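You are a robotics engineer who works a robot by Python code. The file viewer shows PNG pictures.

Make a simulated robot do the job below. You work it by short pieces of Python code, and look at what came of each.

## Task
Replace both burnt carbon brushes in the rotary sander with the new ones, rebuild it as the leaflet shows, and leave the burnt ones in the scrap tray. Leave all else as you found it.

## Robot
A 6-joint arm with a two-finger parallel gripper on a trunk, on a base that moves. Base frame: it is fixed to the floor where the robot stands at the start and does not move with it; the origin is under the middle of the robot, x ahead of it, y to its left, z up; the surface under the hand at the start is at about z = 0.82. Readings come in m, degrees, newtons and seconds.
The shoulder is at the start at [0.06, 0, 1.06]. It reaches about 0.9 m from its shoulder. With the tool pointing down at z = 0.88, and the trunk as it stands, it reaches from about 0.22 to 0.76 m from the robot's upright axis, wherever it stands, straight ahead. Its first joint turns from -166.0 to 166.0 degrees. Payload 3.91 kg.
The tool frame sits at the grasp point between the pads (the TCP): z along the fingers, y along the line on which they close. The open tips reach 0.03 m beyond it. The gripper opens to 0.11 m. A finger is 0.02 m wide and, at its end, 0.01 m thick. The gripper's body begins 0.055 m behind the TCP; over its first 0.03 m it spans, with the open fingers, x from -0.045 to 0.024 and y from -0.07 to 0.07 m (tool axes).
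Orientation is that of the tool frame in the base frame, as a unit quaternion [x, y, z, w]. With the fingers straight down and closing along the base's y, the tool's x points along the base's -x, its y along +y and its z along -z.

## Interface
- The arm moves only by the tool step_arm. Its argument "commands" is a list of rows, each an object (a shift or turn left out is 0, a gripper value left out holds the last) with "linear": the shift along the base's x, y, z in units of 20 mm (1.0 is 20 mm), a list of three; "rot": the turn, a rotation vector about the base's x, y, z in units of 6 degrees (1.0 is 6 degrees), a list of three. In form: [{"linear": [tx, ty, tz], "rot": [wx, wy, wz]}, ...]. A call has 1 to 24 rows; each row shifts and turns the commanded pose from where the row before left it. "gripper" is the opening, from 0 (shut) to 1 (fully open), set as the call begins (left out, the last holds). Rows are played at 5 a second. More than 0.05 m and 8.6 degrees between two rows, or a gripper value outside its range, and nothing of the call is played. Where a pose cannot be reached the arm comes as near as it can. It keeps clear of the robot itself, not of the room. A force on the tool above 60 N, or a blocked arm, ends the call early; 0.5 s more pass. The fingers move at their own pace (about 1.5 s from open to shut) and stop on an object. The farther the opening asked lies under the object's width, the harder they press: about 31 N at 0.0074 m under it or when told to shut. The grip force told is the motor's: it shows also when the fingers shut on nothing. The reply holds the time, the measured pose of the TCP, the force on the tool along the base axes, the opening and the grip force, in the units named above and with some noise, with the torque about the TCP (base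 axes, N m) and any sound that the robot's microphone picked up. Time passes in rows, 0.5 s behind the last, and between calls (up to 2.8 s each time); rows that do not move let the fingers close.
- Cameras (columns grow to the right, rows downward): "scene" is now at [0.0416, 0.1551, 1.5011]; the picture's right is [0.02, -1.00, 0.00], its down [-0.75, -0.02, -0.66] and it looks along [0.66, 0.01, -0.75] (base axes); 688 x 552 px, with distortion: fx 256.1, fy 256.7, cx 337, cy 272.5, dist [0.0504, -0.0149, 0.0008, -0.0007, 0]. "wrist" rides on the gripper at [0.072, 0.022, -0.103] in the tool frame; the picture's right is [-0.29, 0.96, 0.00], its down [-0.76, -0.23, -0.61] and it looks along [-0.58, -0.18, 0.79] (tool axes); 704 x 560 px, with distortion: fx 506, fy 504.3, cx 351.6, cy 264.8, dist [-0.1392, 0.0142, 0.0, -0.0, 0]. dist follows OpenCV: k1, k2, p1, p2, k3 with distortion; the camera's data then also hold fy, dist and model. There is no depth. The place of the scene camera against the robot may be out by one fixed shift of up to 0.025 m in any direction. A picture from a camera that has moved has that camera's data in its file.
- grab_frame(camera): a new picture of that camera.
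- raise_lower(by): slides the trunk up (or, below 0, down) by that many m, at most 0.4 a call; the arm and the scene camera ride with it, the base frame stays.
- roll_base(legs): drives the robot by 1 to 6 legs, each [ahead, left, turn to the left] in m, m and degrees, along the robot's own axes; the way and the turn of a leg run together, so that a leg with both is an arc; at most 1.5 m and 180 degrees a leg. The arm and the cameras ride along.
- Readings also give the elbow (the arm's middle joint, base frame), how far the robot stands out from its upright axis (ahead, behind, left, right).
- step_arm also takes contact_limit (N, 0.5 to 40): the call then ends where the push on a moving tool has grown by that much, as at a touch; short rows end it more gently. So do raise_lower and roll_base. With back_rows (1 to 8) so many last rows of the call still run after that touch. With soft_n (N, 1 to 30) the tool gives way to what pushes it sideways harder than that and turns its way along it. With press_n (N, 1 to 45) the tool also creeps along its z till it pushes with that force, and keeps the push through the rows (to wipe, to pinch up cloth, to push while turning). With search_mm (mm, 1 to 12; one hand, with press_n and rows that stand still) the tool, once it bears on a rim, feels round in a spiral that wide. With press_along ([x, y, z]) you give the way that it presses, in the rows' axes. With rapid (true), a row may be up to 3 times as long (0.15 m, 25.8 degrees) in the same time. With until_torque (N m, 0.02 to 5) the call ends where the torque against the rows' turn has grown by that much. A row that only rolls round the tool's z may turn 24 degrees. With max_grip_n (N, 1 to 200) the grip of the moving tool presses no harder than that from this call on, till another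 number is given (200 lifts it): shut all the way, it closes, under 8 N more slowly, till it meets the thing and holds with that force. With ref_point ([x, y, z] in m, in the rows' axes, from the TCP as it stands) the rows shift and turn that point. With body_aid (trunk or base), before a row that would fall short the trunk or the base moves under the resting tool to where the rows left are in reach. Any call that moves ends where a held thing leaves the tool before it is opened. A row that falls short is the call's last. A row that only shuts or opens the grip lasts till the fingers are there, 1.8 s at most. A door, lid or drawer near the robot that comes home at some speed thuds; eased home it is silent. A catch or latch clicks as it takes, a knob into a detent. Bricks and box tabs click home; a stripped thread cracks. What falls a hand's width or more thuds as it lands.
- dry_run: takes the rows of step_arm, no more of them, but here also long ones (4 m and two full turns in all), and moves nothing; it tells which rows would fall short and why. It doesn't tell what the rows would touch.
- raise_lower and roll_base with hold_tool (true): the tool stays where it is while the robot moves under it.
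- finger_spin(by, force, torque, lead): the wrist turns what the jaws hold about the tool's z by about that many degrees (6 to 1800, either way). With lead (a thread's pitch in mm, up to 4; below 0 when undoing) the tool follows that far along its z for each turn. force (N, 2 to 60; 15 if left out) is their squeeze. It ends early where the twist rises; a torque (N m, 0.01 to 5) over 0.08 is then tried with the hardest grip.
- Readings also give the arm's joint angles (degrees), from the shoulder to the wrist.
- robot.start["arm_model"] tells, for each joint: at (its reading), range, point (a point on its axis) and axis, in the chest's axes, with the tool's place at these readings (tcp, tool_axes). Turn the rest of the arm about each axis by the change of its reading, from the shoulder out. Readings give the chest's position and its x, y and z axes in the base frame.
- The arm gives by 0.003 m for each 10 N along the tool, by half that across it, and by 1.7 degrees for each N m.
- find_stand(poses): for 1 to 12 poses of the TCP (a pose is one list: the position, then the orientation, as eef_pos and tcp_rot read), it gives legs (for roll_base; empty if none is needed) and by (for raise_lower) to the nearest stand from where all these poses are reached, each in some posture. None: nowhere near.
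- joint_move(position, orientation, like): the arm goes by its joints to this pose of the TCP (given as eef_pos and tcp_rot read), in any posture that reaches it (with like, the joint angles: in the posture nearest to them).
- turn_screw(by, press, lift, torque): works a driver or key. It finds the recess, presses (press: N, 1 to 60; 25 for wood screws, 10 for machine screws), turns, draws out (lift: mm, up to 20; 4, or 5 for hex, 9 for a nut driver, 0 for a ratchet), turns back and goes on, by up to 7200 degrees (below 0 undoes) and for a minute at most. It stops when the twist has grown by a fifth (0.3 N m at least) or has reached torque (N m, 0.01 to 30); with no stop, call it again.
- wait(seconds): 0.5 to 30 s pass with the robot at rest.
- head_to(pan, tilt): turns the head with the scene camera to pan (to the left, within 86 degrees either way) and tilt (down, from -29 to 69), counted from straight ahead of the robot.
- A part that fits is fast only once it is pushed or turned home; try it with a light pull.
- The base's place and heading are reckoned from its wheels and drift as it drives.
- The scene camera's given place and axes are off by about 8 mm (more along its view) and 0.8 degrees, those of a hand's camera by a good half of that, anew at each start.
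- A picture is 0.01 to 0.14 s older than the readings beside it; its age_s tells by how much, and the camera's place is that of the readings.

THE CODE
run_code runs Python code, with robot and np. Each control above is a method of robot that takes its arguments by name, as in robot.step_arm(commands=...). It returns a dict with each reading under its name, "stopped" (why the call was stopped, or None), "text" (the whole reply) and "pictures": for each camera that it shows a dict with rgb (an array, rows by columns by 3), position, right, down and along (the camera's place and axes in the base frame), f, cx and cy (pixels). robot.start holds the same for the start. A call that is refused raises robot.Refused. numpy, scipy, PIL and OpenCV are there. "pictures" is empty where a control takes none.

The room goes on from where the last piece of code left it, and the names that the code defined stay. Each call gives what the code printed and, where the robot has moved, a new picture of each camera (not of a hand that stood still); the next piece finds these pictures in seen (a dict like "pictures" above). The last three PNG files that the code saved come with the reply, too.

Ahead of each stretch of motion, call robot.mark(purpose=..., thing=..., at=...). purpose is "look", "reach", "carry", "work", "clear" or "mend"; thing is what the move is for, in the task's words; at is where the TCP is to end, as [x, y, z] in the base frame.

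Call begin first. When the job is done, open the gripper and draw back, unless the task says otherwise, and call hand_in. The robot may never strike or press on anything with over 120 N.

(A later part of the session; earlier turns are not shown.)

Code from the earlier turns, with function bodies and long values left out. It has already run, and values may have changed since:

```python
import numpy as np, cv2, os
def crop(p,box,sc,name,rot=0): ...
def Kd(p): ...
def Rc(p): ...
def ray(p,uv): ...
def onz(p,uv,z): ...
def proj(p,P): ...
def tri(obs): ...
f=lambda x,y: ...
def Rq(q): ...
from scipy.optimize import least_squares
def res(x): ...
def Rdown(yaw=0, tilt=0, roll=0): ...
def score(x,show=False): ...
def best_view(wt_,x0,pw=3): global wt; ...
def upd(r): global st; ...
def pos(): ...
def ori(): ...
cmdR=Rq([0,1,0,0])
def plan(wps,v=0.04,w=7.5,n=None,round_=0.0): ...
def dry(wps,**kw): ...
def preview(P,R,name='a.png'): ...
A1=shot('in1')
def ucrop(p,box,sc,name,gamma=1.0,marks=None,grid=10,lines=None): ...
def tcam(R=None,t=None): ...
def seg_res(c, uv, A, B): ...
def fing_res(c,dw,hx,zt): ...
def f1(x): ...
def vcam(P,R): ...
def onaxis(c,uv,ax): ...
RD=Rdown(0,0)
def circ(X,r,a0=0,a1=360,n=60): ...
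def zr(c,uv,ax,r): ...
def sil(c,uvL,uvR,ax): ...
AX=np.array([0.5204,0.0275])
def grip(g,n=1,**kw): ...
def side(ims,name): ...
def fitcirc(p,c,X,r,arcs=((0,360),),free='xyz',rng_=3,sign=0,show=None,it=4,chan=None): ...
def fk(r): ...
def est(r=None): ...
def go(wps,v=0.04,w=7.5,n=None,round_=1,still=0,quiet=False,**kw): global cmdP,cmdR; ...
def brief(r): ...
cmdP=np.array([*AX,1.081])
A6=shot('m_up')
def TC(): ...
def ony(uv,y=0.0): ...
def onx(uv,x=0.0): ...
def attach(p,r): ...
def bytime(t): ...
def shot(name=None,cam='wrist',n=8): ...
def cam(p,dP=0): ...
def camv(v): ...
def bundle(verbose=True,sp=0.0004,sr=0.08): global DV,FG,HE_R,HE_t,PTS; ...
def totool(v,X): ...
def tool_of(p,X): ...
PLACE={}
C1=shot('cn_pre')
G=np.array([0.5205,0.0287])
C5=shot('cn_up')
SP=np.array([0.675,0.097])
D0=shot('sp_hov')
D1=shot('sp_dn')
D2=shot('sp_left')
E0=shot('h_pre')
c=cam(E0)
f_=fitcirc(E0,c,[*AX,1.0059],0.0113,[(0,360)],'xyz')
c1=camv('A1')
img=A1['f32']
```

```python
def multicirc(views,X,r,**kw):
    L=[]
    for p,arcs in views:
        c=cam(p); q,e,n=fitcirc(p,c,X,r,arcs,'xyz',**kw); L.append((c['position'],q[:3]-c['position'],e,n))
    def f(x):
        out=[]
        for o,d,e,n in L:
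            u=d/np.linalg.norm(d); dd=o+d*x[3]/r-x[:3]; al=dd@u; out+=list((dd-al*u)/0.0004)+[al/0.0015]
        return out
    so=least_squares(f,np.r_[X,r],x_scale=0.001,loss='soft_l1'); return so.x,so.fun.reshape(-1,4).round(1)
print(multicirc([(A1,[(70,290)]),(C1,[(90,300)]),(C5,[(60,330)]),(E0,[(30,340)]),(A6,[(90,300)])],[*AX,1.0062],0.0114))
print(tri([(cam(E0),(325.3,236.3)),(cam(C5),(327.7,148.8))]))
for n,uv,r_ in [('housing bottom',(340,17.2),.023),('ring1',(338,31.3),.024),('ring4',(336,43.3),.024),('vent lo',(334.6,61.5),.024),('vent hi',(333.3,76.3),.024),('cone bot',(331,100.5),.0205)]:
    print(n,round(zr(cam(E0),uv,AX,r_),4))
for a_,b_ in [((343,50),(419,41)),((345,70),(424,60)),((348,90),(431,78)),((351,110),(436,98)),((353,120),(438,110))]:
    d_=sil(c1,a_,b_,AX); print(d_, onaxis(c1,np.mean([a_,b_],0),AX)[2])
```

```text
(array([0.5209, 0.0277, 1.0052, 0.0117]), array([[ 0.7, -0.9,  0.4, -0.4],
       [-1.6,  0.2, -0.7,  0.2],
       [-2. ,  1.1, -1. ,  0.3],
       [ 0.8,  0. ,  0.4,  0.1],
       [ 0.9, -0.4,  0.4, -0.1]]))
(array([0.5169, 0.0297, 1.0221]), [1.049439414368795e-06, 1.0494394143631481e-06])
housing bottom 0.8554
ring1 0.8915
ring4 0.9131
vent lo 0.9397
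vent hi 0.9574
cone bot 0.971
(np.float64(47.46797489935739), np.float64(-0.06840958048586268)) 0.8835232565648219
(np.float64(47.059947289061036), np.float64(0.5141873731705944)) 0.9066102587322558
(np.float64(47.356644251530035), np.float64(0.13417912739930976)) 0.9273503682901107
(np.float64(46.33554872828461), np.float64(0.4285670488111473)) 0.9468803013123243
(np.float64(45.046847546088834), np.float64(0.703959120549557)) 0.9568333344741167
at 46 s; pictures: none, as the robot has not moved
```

```python
G=np.array([0.5215,0.0273])
r=go([([*G,0.98],RD)],v=0.018)
r=go([([*G,0.966],RD)],n=3,contact_limit=3)
E1=shot('h_at'); c=cam(E1)
robot.mark(purpose='work',thing='housing: pull off the base',at=[*G,0.975])
r=grip(0,2)
E2=shot('h_g')
r=go([([*G,0.972],RD)],n=6,contact_limit=16)
E3=shot('h_p')
side([ucrop(p,(170,0,490,420),2.2,None,0.65) for p in (E2,E3)],'a.png')
```

```text
t=47.1 F=[0.0, 0.1, -0.4] T=[-0.02, 0.02, -0.02] w=0.0701 g=0.1 chest=1.0601  
   cmd [0.5215 0.0273 0.98  ] est-cmd mm [-1.7  0.1 -0.2] deg [-0.34  0.11 -0.11]
t=48.1 F=[-1.0, -1.2, 0.1] T=[-0.02, 0.01, -0.03] w=0.0701 g=0.1 chest=1.0601  
   cmd [0.5215 0.0273 0.966 ] est-cmd mm [-1.  -0.1  0.1] deg [-0.34  0.11 -0.11]
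t=49.3 F=[0.6, 2.6, -1.1] T=[-0.06, -0.1, -0.12] w=0.0459 g=30.5 chest=1.0601 {'mean force': [0.55, 1.52, 0.14]} 
t=50.7 F=[0.0, 2.4, -14.9] T=[0.03, -0.1, 0.05] w=0.0459 g=30.9 chest=1.0592  
   cmd [0.5215 0.0273 0.972 ] est-cmd mm [-0.  -0.1 -6.7] deg [-0.11  0.23  0.  ]
at 51 s; pictures: scene, wrist, a.png
```

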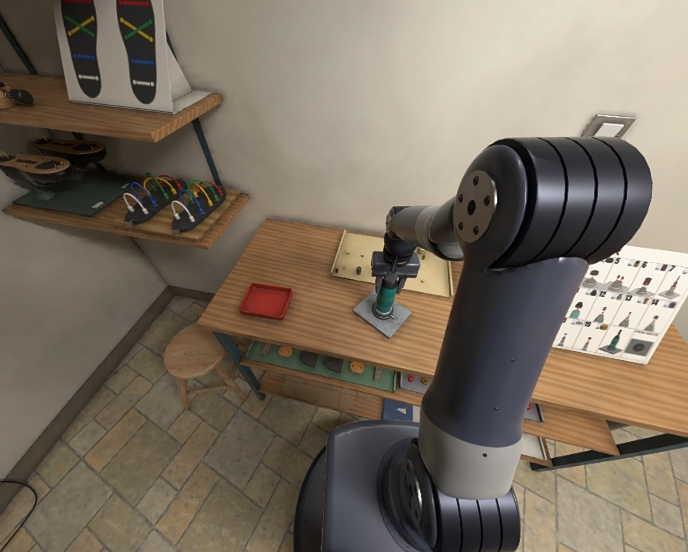

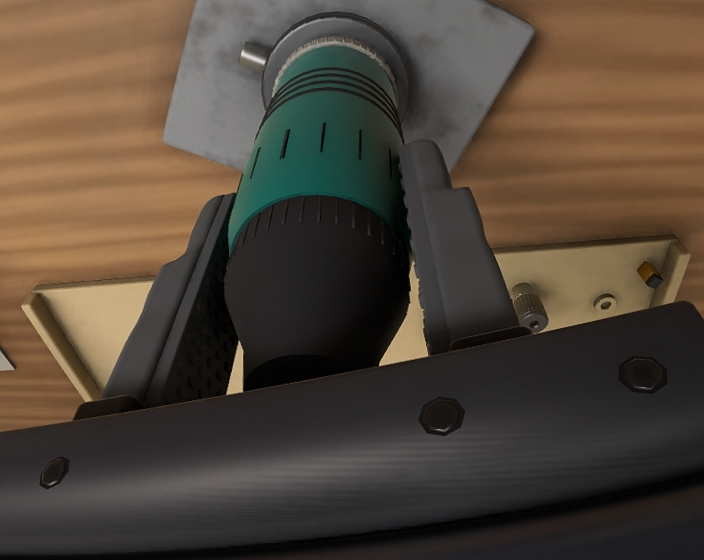

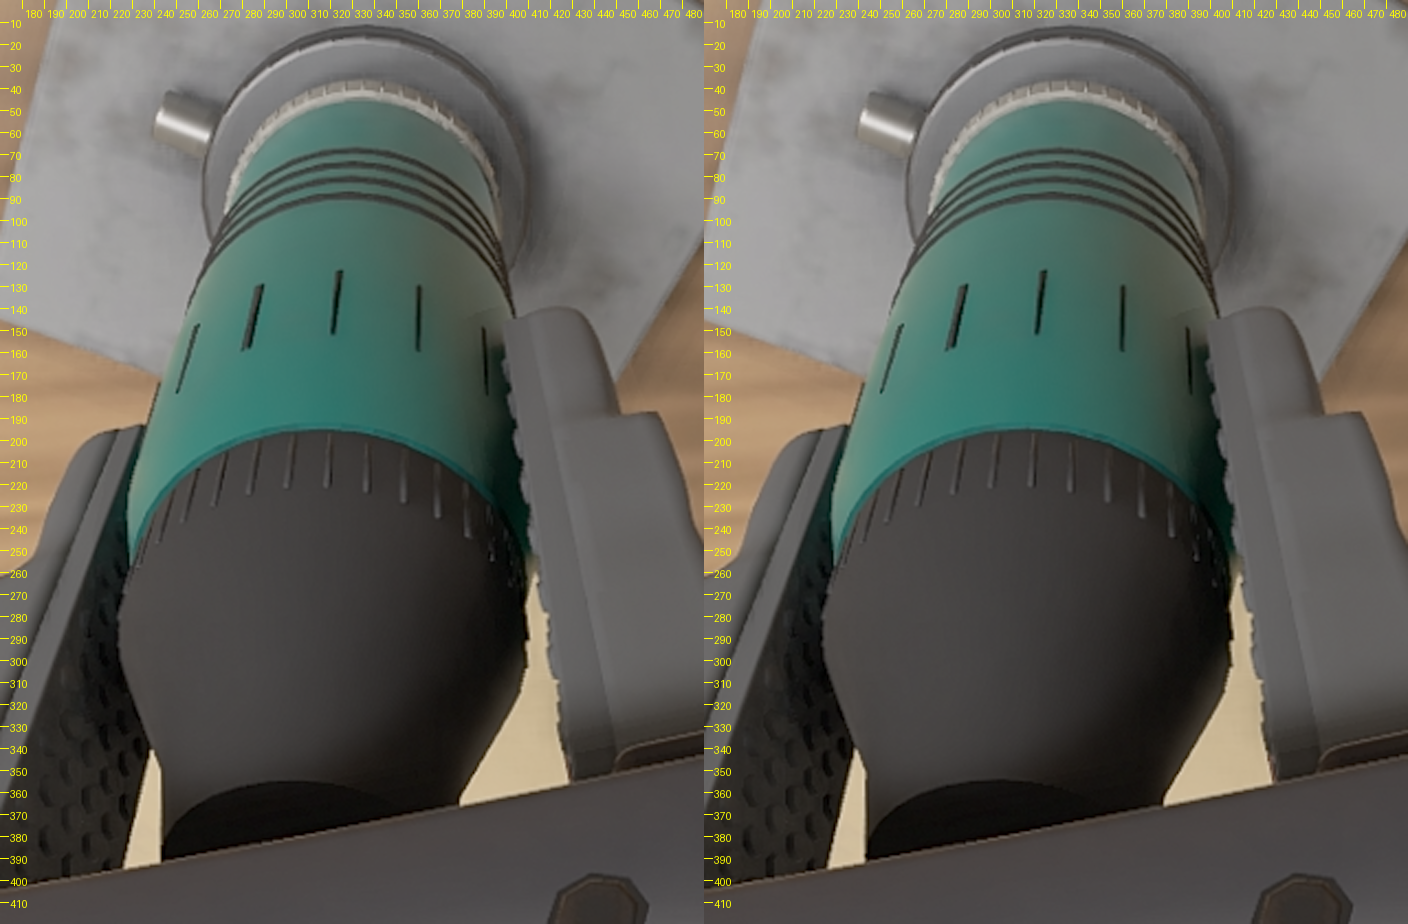

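```python
r=go([([*G,0.975],RD)],n=4,contact_limit=10)
E4=shot('h_p2')
side([ucrop(p,(150,0,550,220),2,None,0.65) for p in (E3,E4)],'a.png')
```

```text
t=52.0 F=[0.2, 0.0, -23.0] T=[-0.01, 0.0, 0.01] w=0.0459 g=30.8 chest=1.0593  
   cmd [0.5215 0.0273 0.975 ] est-cmd mm [-0.3 -0.6 -7.5] deg [-0.11  0.23 -0.11]
at 52 s; pictures: scene, wrist, a.png
```

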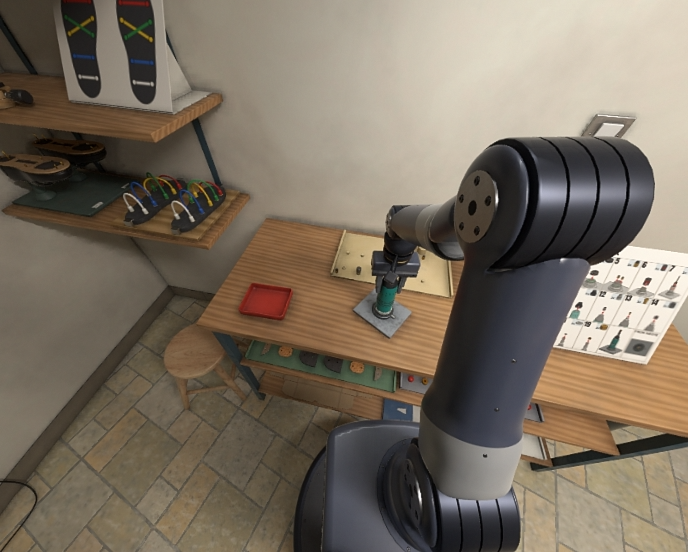

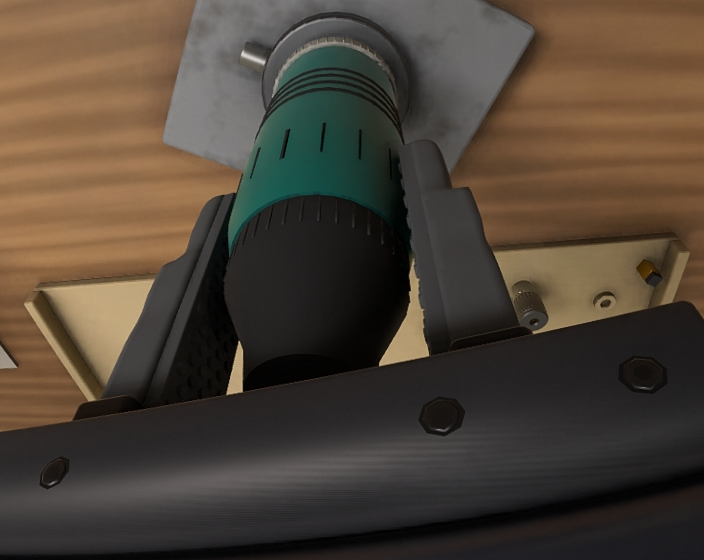

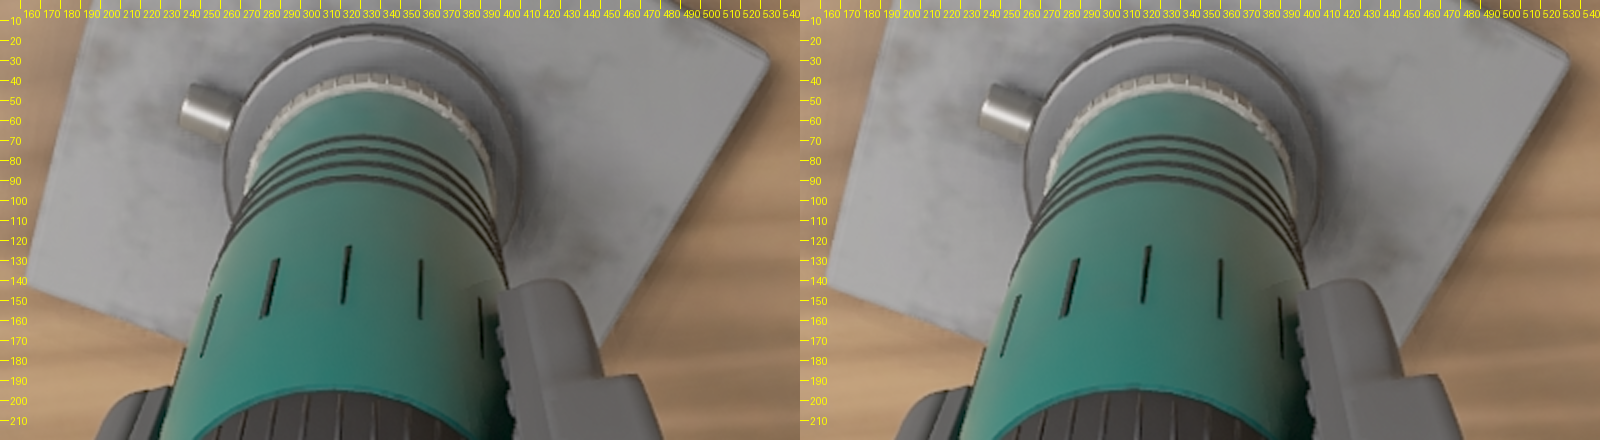

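```python
robot.mark(purpose='work',thing='housing: set back down and try a turn',at=[*G,0.9665])
r=go([([*G,0.9665],RD)],n=6,still=2)
E5=shot('h_dn')
r=go([([*G,0.9665],Rdown(10))],n=8,until_torque=0.3)
E6=shot('h_tw')
side([ucrop(p,(150,0,550,260),2,None,0.65) for p in (E5,E6)],'a.png')
```

```text
t=53.8 F=[-0.7, 1.9, -5.2] T=[0.3, 0.12, 0.12] w=0.0459 g=30.9 chest=1.0602 {'mean force': [-1.51, 1.97, -5.72]} 
   cmd [0.5215 0.0273 0.9665] est-cmd mm [ 0.3  1.1 -1. ] deg [-0.11  0.23 -0.11]
t=54.7 F=[-0.3, 2.3, -0.5] T=[-0.22, 0.04, 0.33] w=0.0459 g=31.0 chest=1.0602  STOP: stopped in row 3: the torque grew by the amount asked; the commanded pose is now the measured one
   cmd [0.5216 0.0284 0.9651] est-cmd mm [0. 0. 0.] deg [0. 0. 0.]
at 55 s; pictures: scene, wrist, a.png
```

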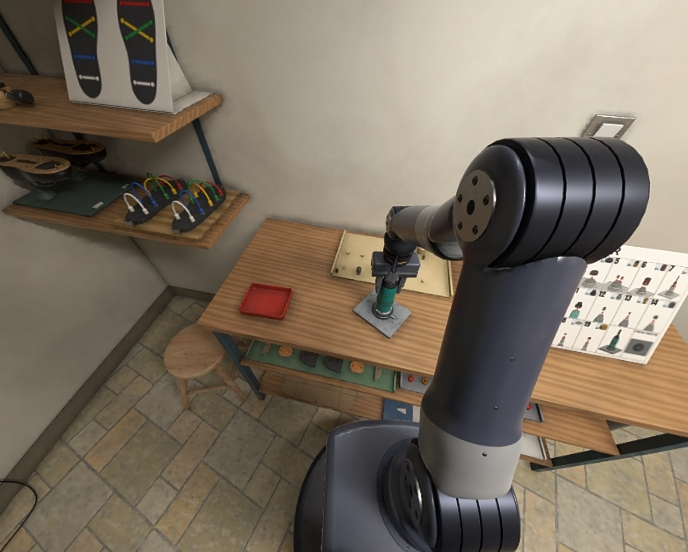

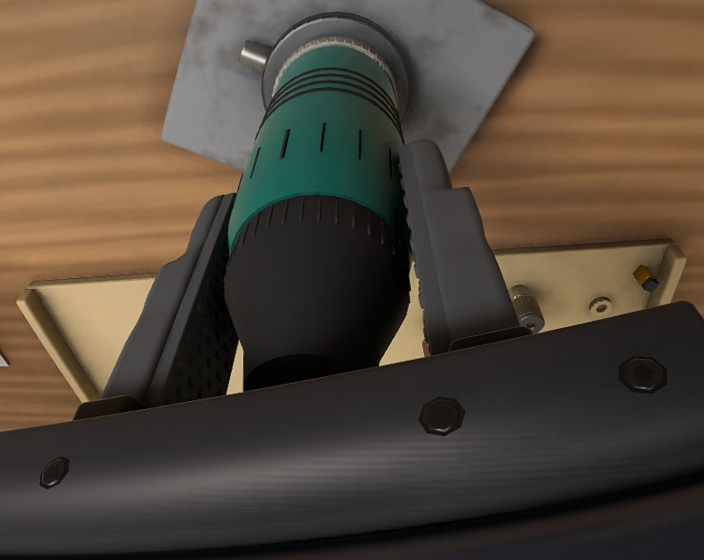

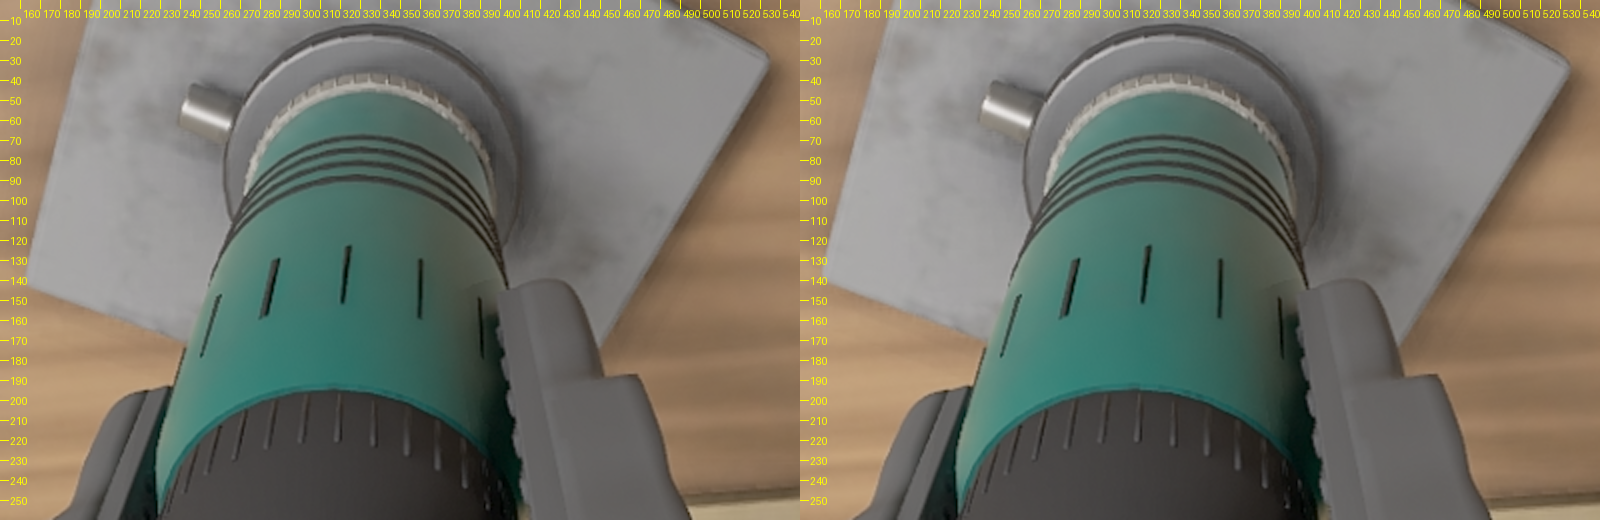

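```python
robot.mark(purpose='reach',thing='nose cone',at=[*G,1.003])
r=grip(0.52,2)
r=go([([0.5215,0.028,1.0035],RD)],v=0.014,still=1)
F0=shot('nc_at'); c=cam(F0)
f_=fitcirc(F0,c,[*AX,1.0052],0.0117,[(0,360)],'xy',rng_=6); print(f_,tool_of(F0,f_[0]))
f_=fitcirc(F0,c,[*AX,0.971],0.0207,[(140,270)],'xy',rng_=5,chan=(-1,1,0)); print(f_,tool_of(F0,f_[0]))
ucrop(F0,(190,60,470,340),3.5,'a.png',0.6)
```

```text
t=55.4 F=[-0.2, -0.6, -0.6] T=[0.01, -0.01, 0.01] w=0.0573 g=0.0 chest=1.0601 {'mean force': [-0.1, 0.49, -0.38]} 
t=56.6 F=[-0.3, 0.0, -0.2] T=[-0.01, 0.0, 0.01] w=0.0573 g=0.0 chest=1.0601  
   cmd [0.5215 0.028  1.0035] est-cmd mm [-1.1 -1.5 -0.1] deg [-0.23 -0.11 -0.8 ]
(array([0.5208, 0.0278, 1.0052, 0.0117]), 0.10070015022589704, 64) [-0.0006  0.0013 -0.002 ]
(array([0.5204, 0.0284, 0.971 , 0.0207]), 0.1794596477017359, 26) [-0.      0.002   0.0322]
at 57 s; pictures: scene, wrist, a.png
```

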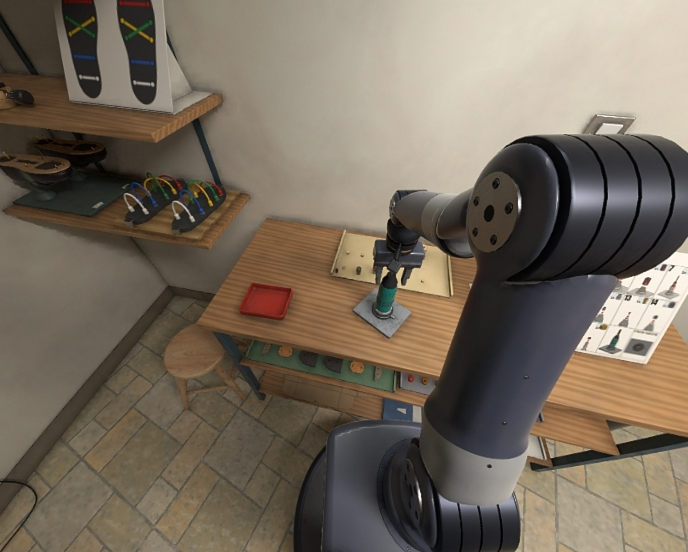

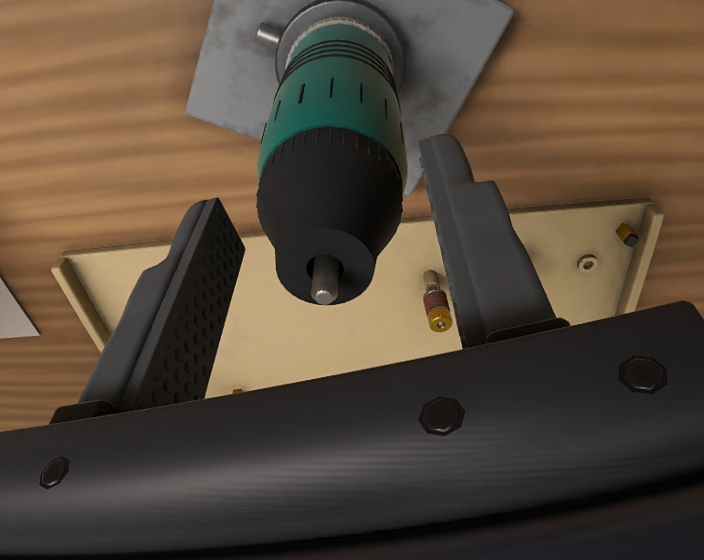

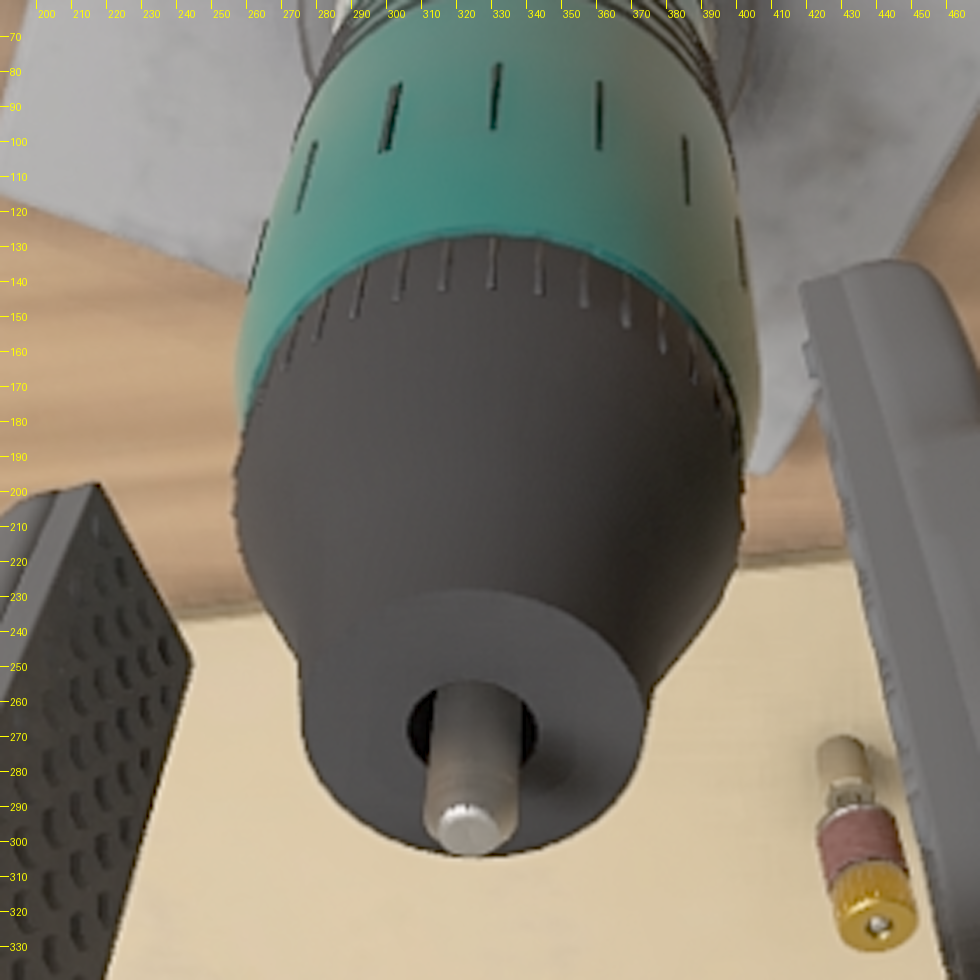

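```python
def sync(p):
    global cmdP,cmdR
    cmdP=p['estP'].copy(); cmdR=p['estR'].copy()
sync(F0); G=np.array([0.5206,0.028])
r=go([([*G,1.0027],RD)],n=1,gripper=0,still=3)
F1=shot('nc_g')
robot.mark(purpose='work',thing='nose cone: pull off',at=[*G,1.012])
r=go([([*G,1.0105],RD)],n=8,contact_limit=20)
F2=shot('nc_p')
side([ucrop(p,(190,60,470,340),2.5,None,0.6) for p in (F1,F2)],'a.png')
```

```text
t=57.6 F=[1.4, -2.7, -0.1] T=[0.01, 0.01, -0.03] w=0.0398 g=30.6 chest=1.0601 {'mean force': [0.42, -1.7, 0.06]} 
   cmd [0.5206 0.028  1.0027] est-cmd mm [ 0.8 -0.2  0.6] deg [ 0.11 -0.11  0.11]
t=59.9 F=[0.3, -0.6, -0.2] T=[0.06, 0.01, -0.01] w=0.0398 g=31.3 chest=1.0603  STOP: stopped in row 8: the force on the tool changed by as much as was asked; the commanded pose now lies on the row's line, as far along as the tool got
   cmd [0.5206 0.028  1.0038] est-cmd mm [2. 1. 0.] deg [0.11 0.23 0.11]
at 60 s; pictures: scene, wrist, a.png
```

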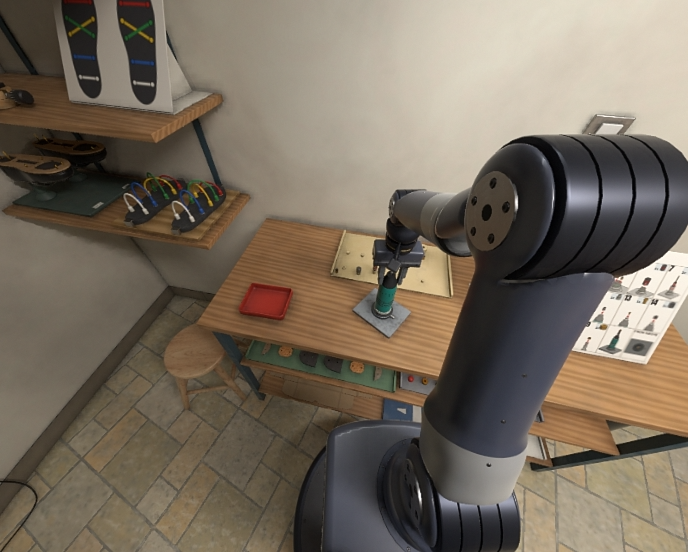

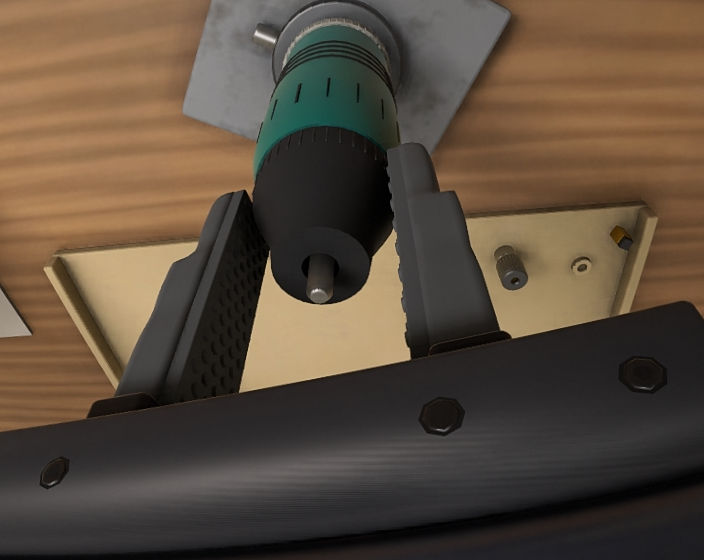

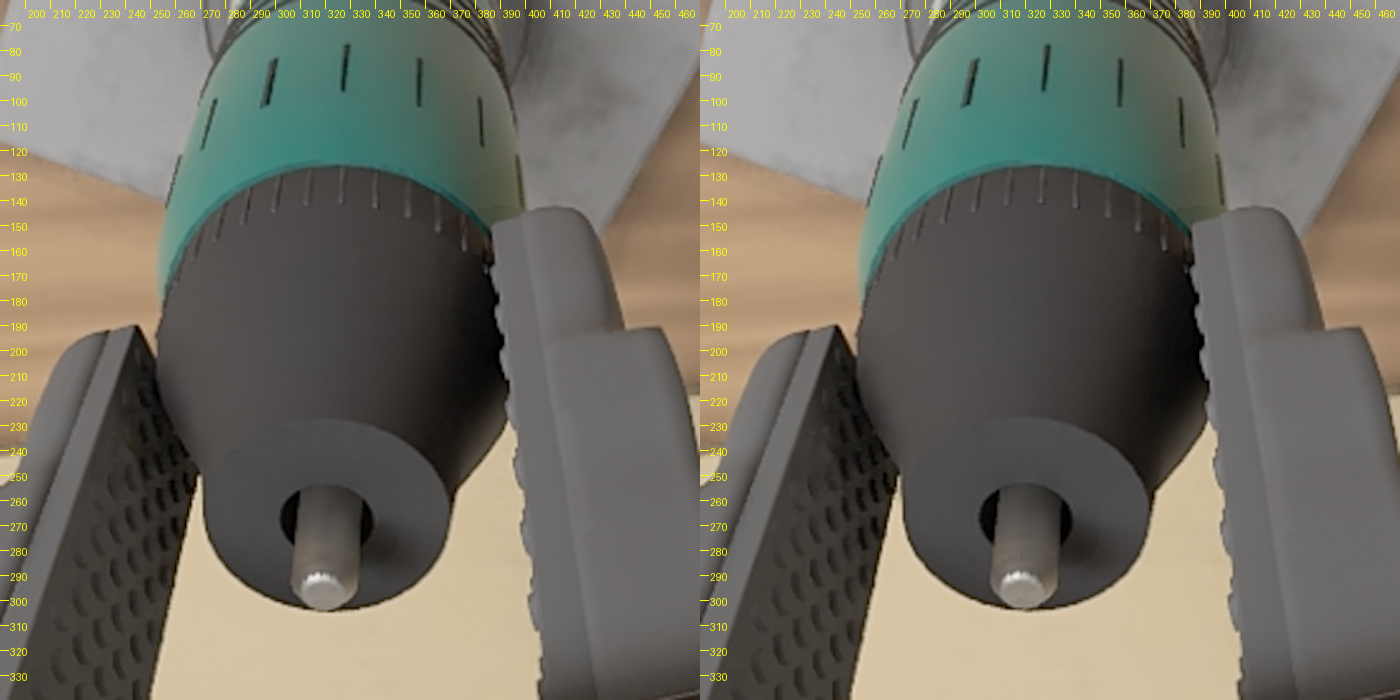

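```python
robot.mark(purpose='work',thing='nose cone: try a turn',at=[*G,1.001])
r=go([(cmdP+[0,0,-0.003],RD)],n=2,still=2)
F3=shot('nc_dn')
r=go([(cmdP,Rdown(10))],n=10,until_torque=0.45)
print(r['tcp_rot'],r['joint angles'])
F4=shot('nc_tw')
side([ucrop(p,(170,0,530,320),2.2,None,0.6) for p in (F3,F4)],'a.png')
```

```text
t=60.7 F=[-0.5, -2.4, 5.1] T=[0.05, 0.02, 0.0] w=0.0398 g=31.0 chest=1.0603 {'mean force': [-0.36, -1.83, 4.78]} 
   cmd [0.5206 0.028  1.0008] est-cmd mm [2.  0.9 3. ] deg [0.11 0.23 0.11]
t=63.1 F=[2.7, -2.6, 2.8] T=[-0.02, 0.02, -0.07] w=0.0398 g=31.2 chest=1.0601  
   cmd [0.5206 0.028  1.0008] est-cmd mm [1.9 0.9 3.1] deg [ 0.24 -0.09 -0.02]
[-0.087, 0.996, 0.002, 0.001] [-3.7, 27.6, 0.0, 91.1, 0.2, 61.1, -6.4]
at 63 s; pictures: scene, wrist, a.png
```

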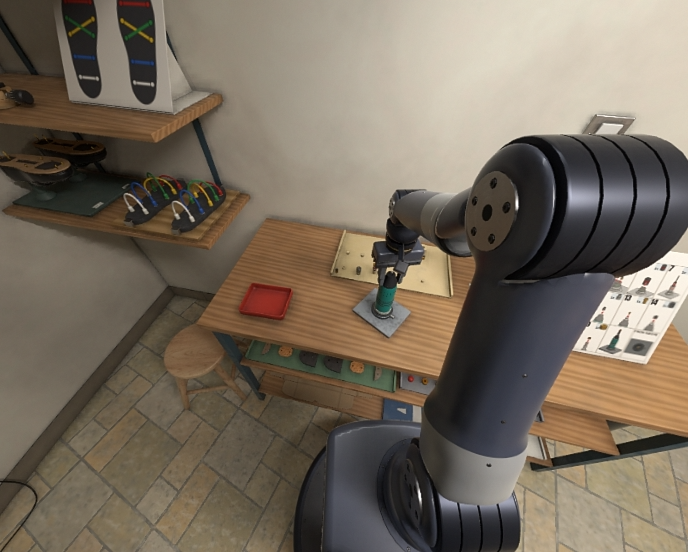

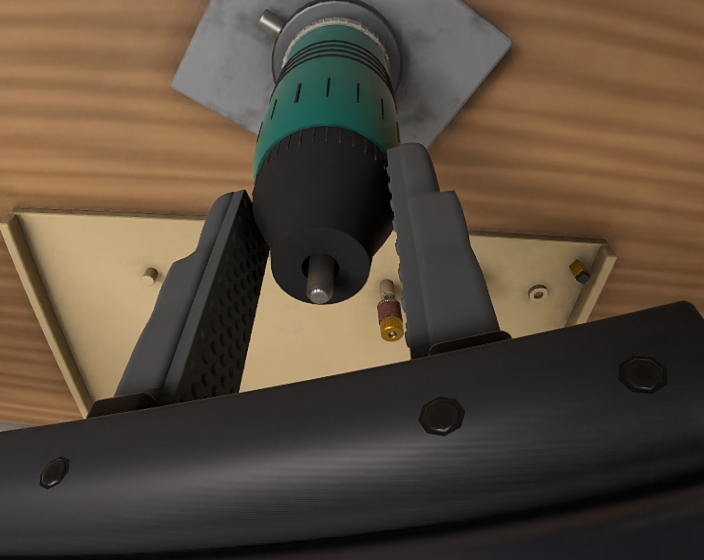

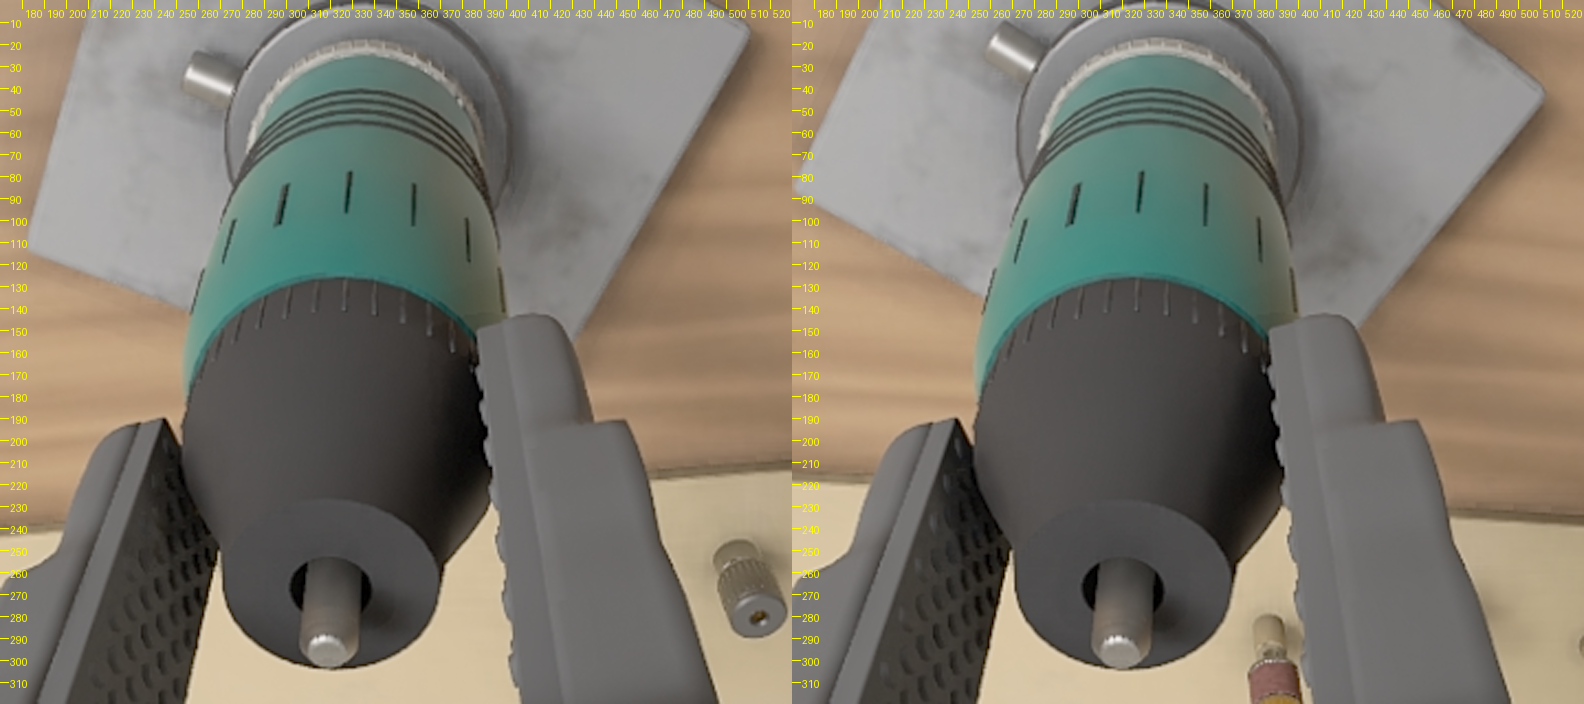

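```python
robot.mark(purpose='work',thing='housing with nose cone: untwist from the base',at=[*G,1.005])
P=cmdP+[0.0006,-0.0005,0.004]
r=go([(P,Rdown(14))],n=2,until_torque=0.25,still=2)
F5=shot('h_tw14')
r=go([(P,Rdown(40))],n=10,until_torque=0.2,still=2)
print(r['tcp_rot'],r['joint angles'])
F6=shot('h_tw40')
side([ucrop(p,(230,0,430,130),4,None,0.7) for p in (F5,F6)],'a.png')
```

```text
t=64.0 F=[0.5, 1.1, -4.7] T=[0.01, -0.03, -0.08] w=0.0398 g=31.2 chest=1.06 {'mean force': [1.7, 1.5, -4.27]} 
   cmd [0.5212 0.0275 1.0048] est-cmd mm [ 1.3  1.  -1. ] deg [0.34 0.04 0.25]
t=66.5 F=[0.3, 1.4, -4.9] T=[0.04, -0.04, 0.0] w=0.0398 g=30.5 chest=1.0601 {'mean force': [0.95, 1.79, -4.58]} 
   cmd [0.5212 0.0275 1.0048] est-cmd mm [ 1.2  1.2 -1.3] deg [ 0.28  0.23 -0.12]
[-0.341, 0.94, 0.003, -0.001] [-3.5, 27.7, 0.0, 91.0, 0.4, 61.4, -36.6]
at 67 s; pictures: scene, wrist, a.png
```

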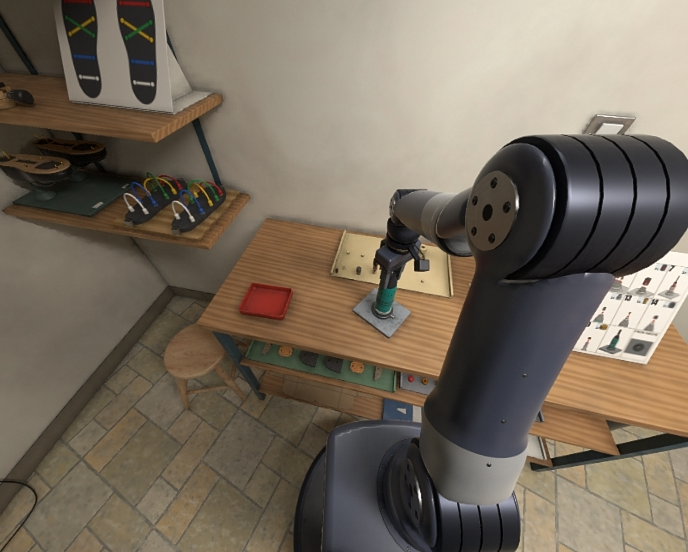

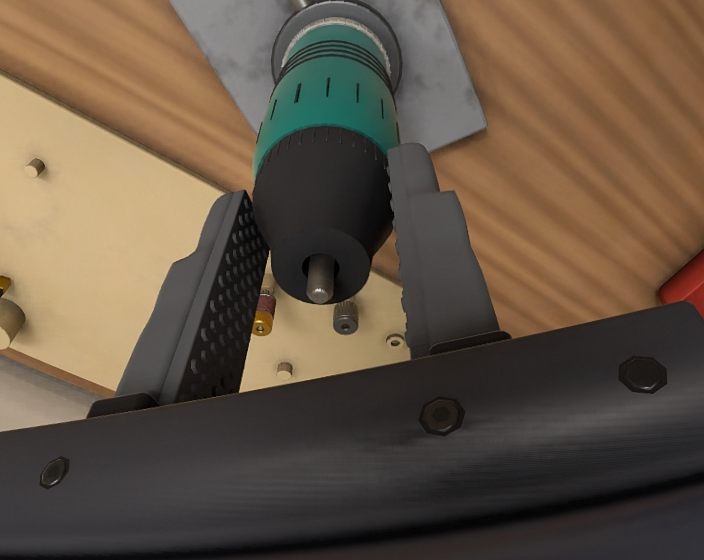

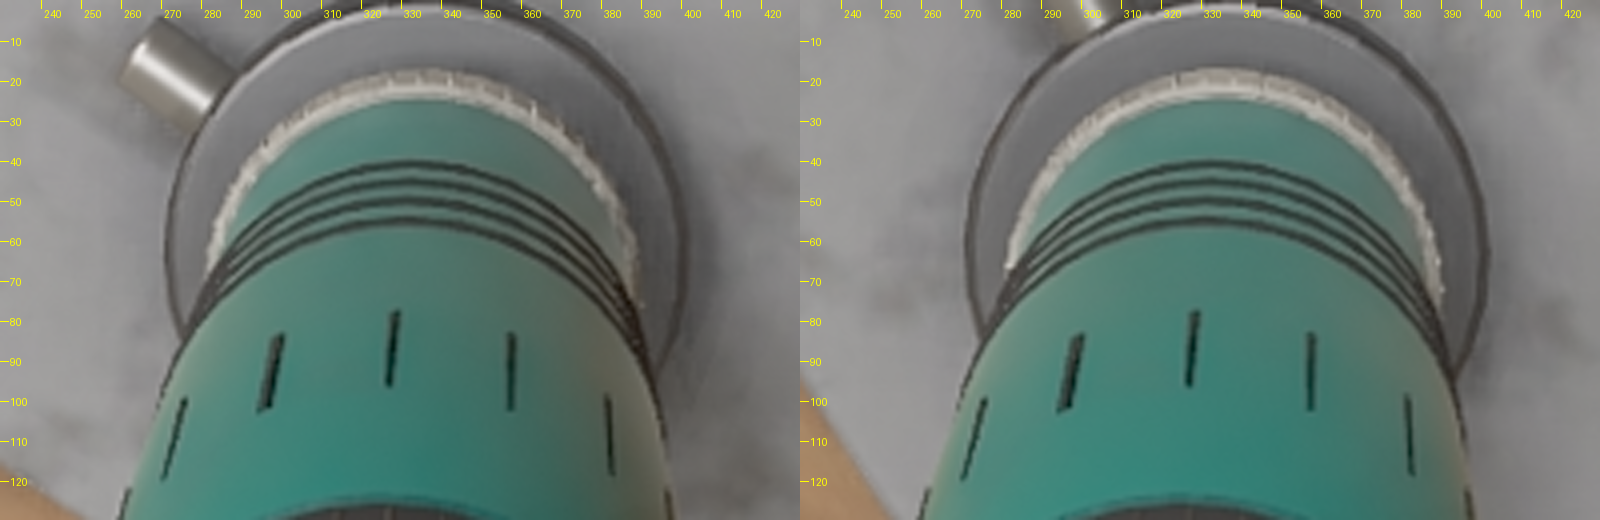

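```python
r=go([(P,Rdown(100))],n=12,until_torque=0.15,still=4)
print(r['tcp_rot'],r['joint angles'])
F7=shot('h_tw100')
side([ucrop(p,(230,0,430,130),4,None,0.7) for p in (F6,F7)],'a.png')
```

```text
t=69.8 F=[2.2, -2.8, -5.1] T=[-0.01, -0.06, 0.04] w=0.0398 g=30.9 chest=1.0601 {'mean force': [1.18, -1.65, -4.38]} 
   cmd [0.5212 0.0275 1.0048] est-cmd mm [ 2.5  0.4 -0.9] deg [-0.09  0.07  0.23]
[0.767, -0.641, 0.0, 0.001] [-3.7, 27.7, 0.0, 90.8, -0.1, 61.5, -96.3]
at 70 s; pictures: scene, wrist, a.png
```

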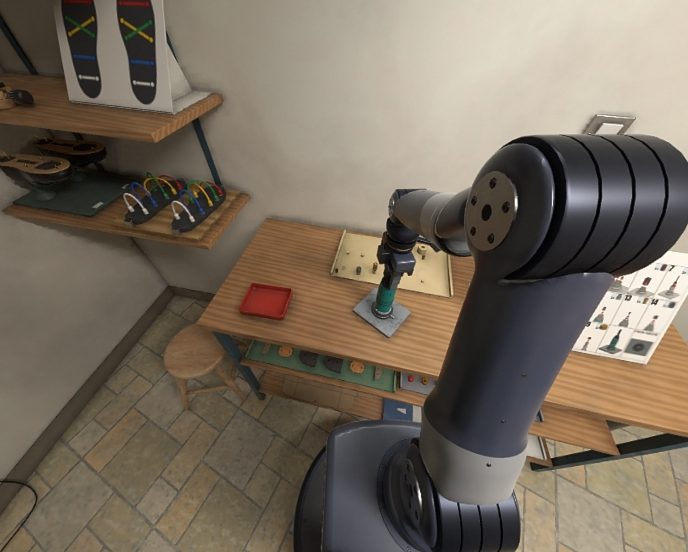

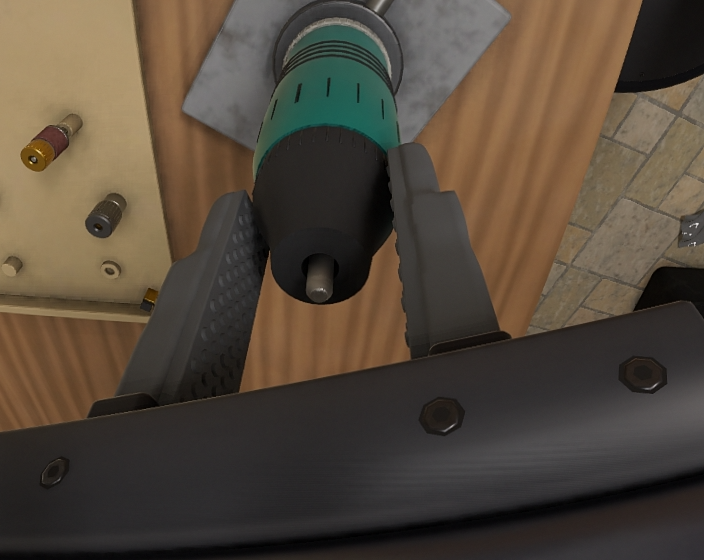

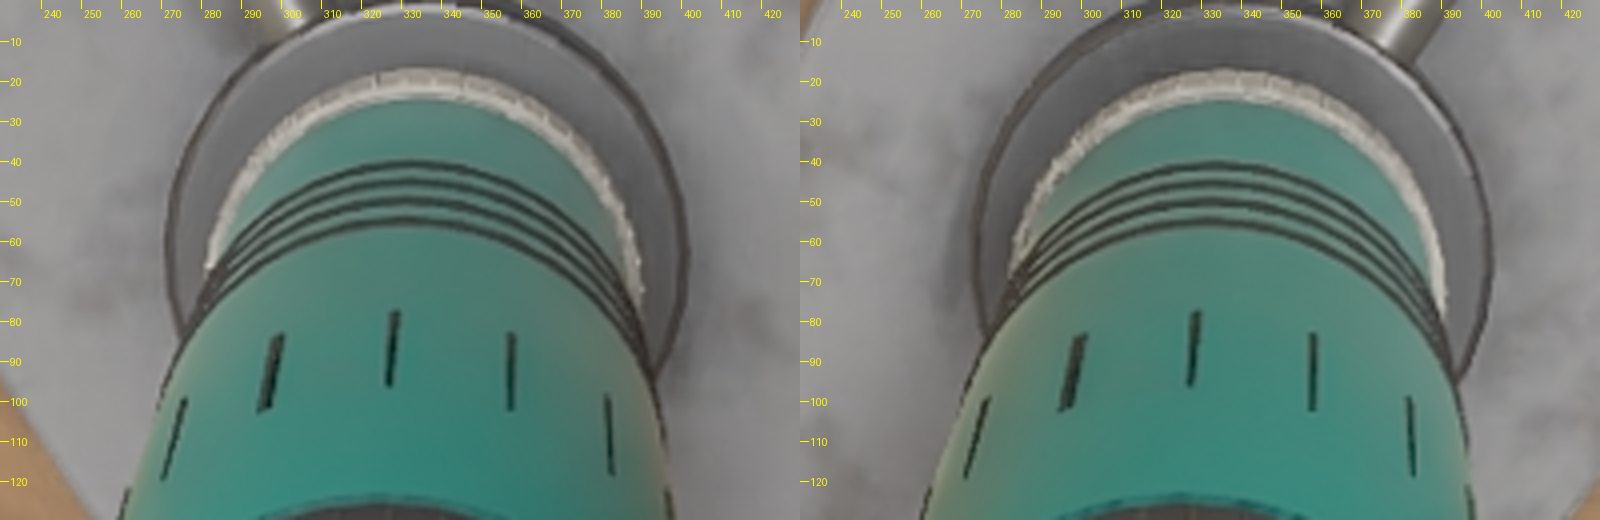

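```python
robot.mark(purpose='work',thing='housing with nose cone: pull',at=[*G,1.011])
r=go([(P+[0.0003,-0.0004,0.006],None)],n=6,still=3)
F8=shot('h_p3')
side([ucrop(p,(170,0,530,320),2.2,None,0.6) for p in (F7,F8)],'a.png')
```

```text
t=72.0 F=[0.8, 0.1, -21.7] T=[0.01, 0.01, 0.01] w=0.0398 g=31.3 chest=1.0602 {'mean force': [0.41, -0.07, -22.1]} 
   cmd [0.5215 0.0271 1.0108] est-cmd mm [ 1.3  0.  -6.8] deg [-0.09  0.07  0.14]
at 72 s; pictures: scene, wrist, a.png
```

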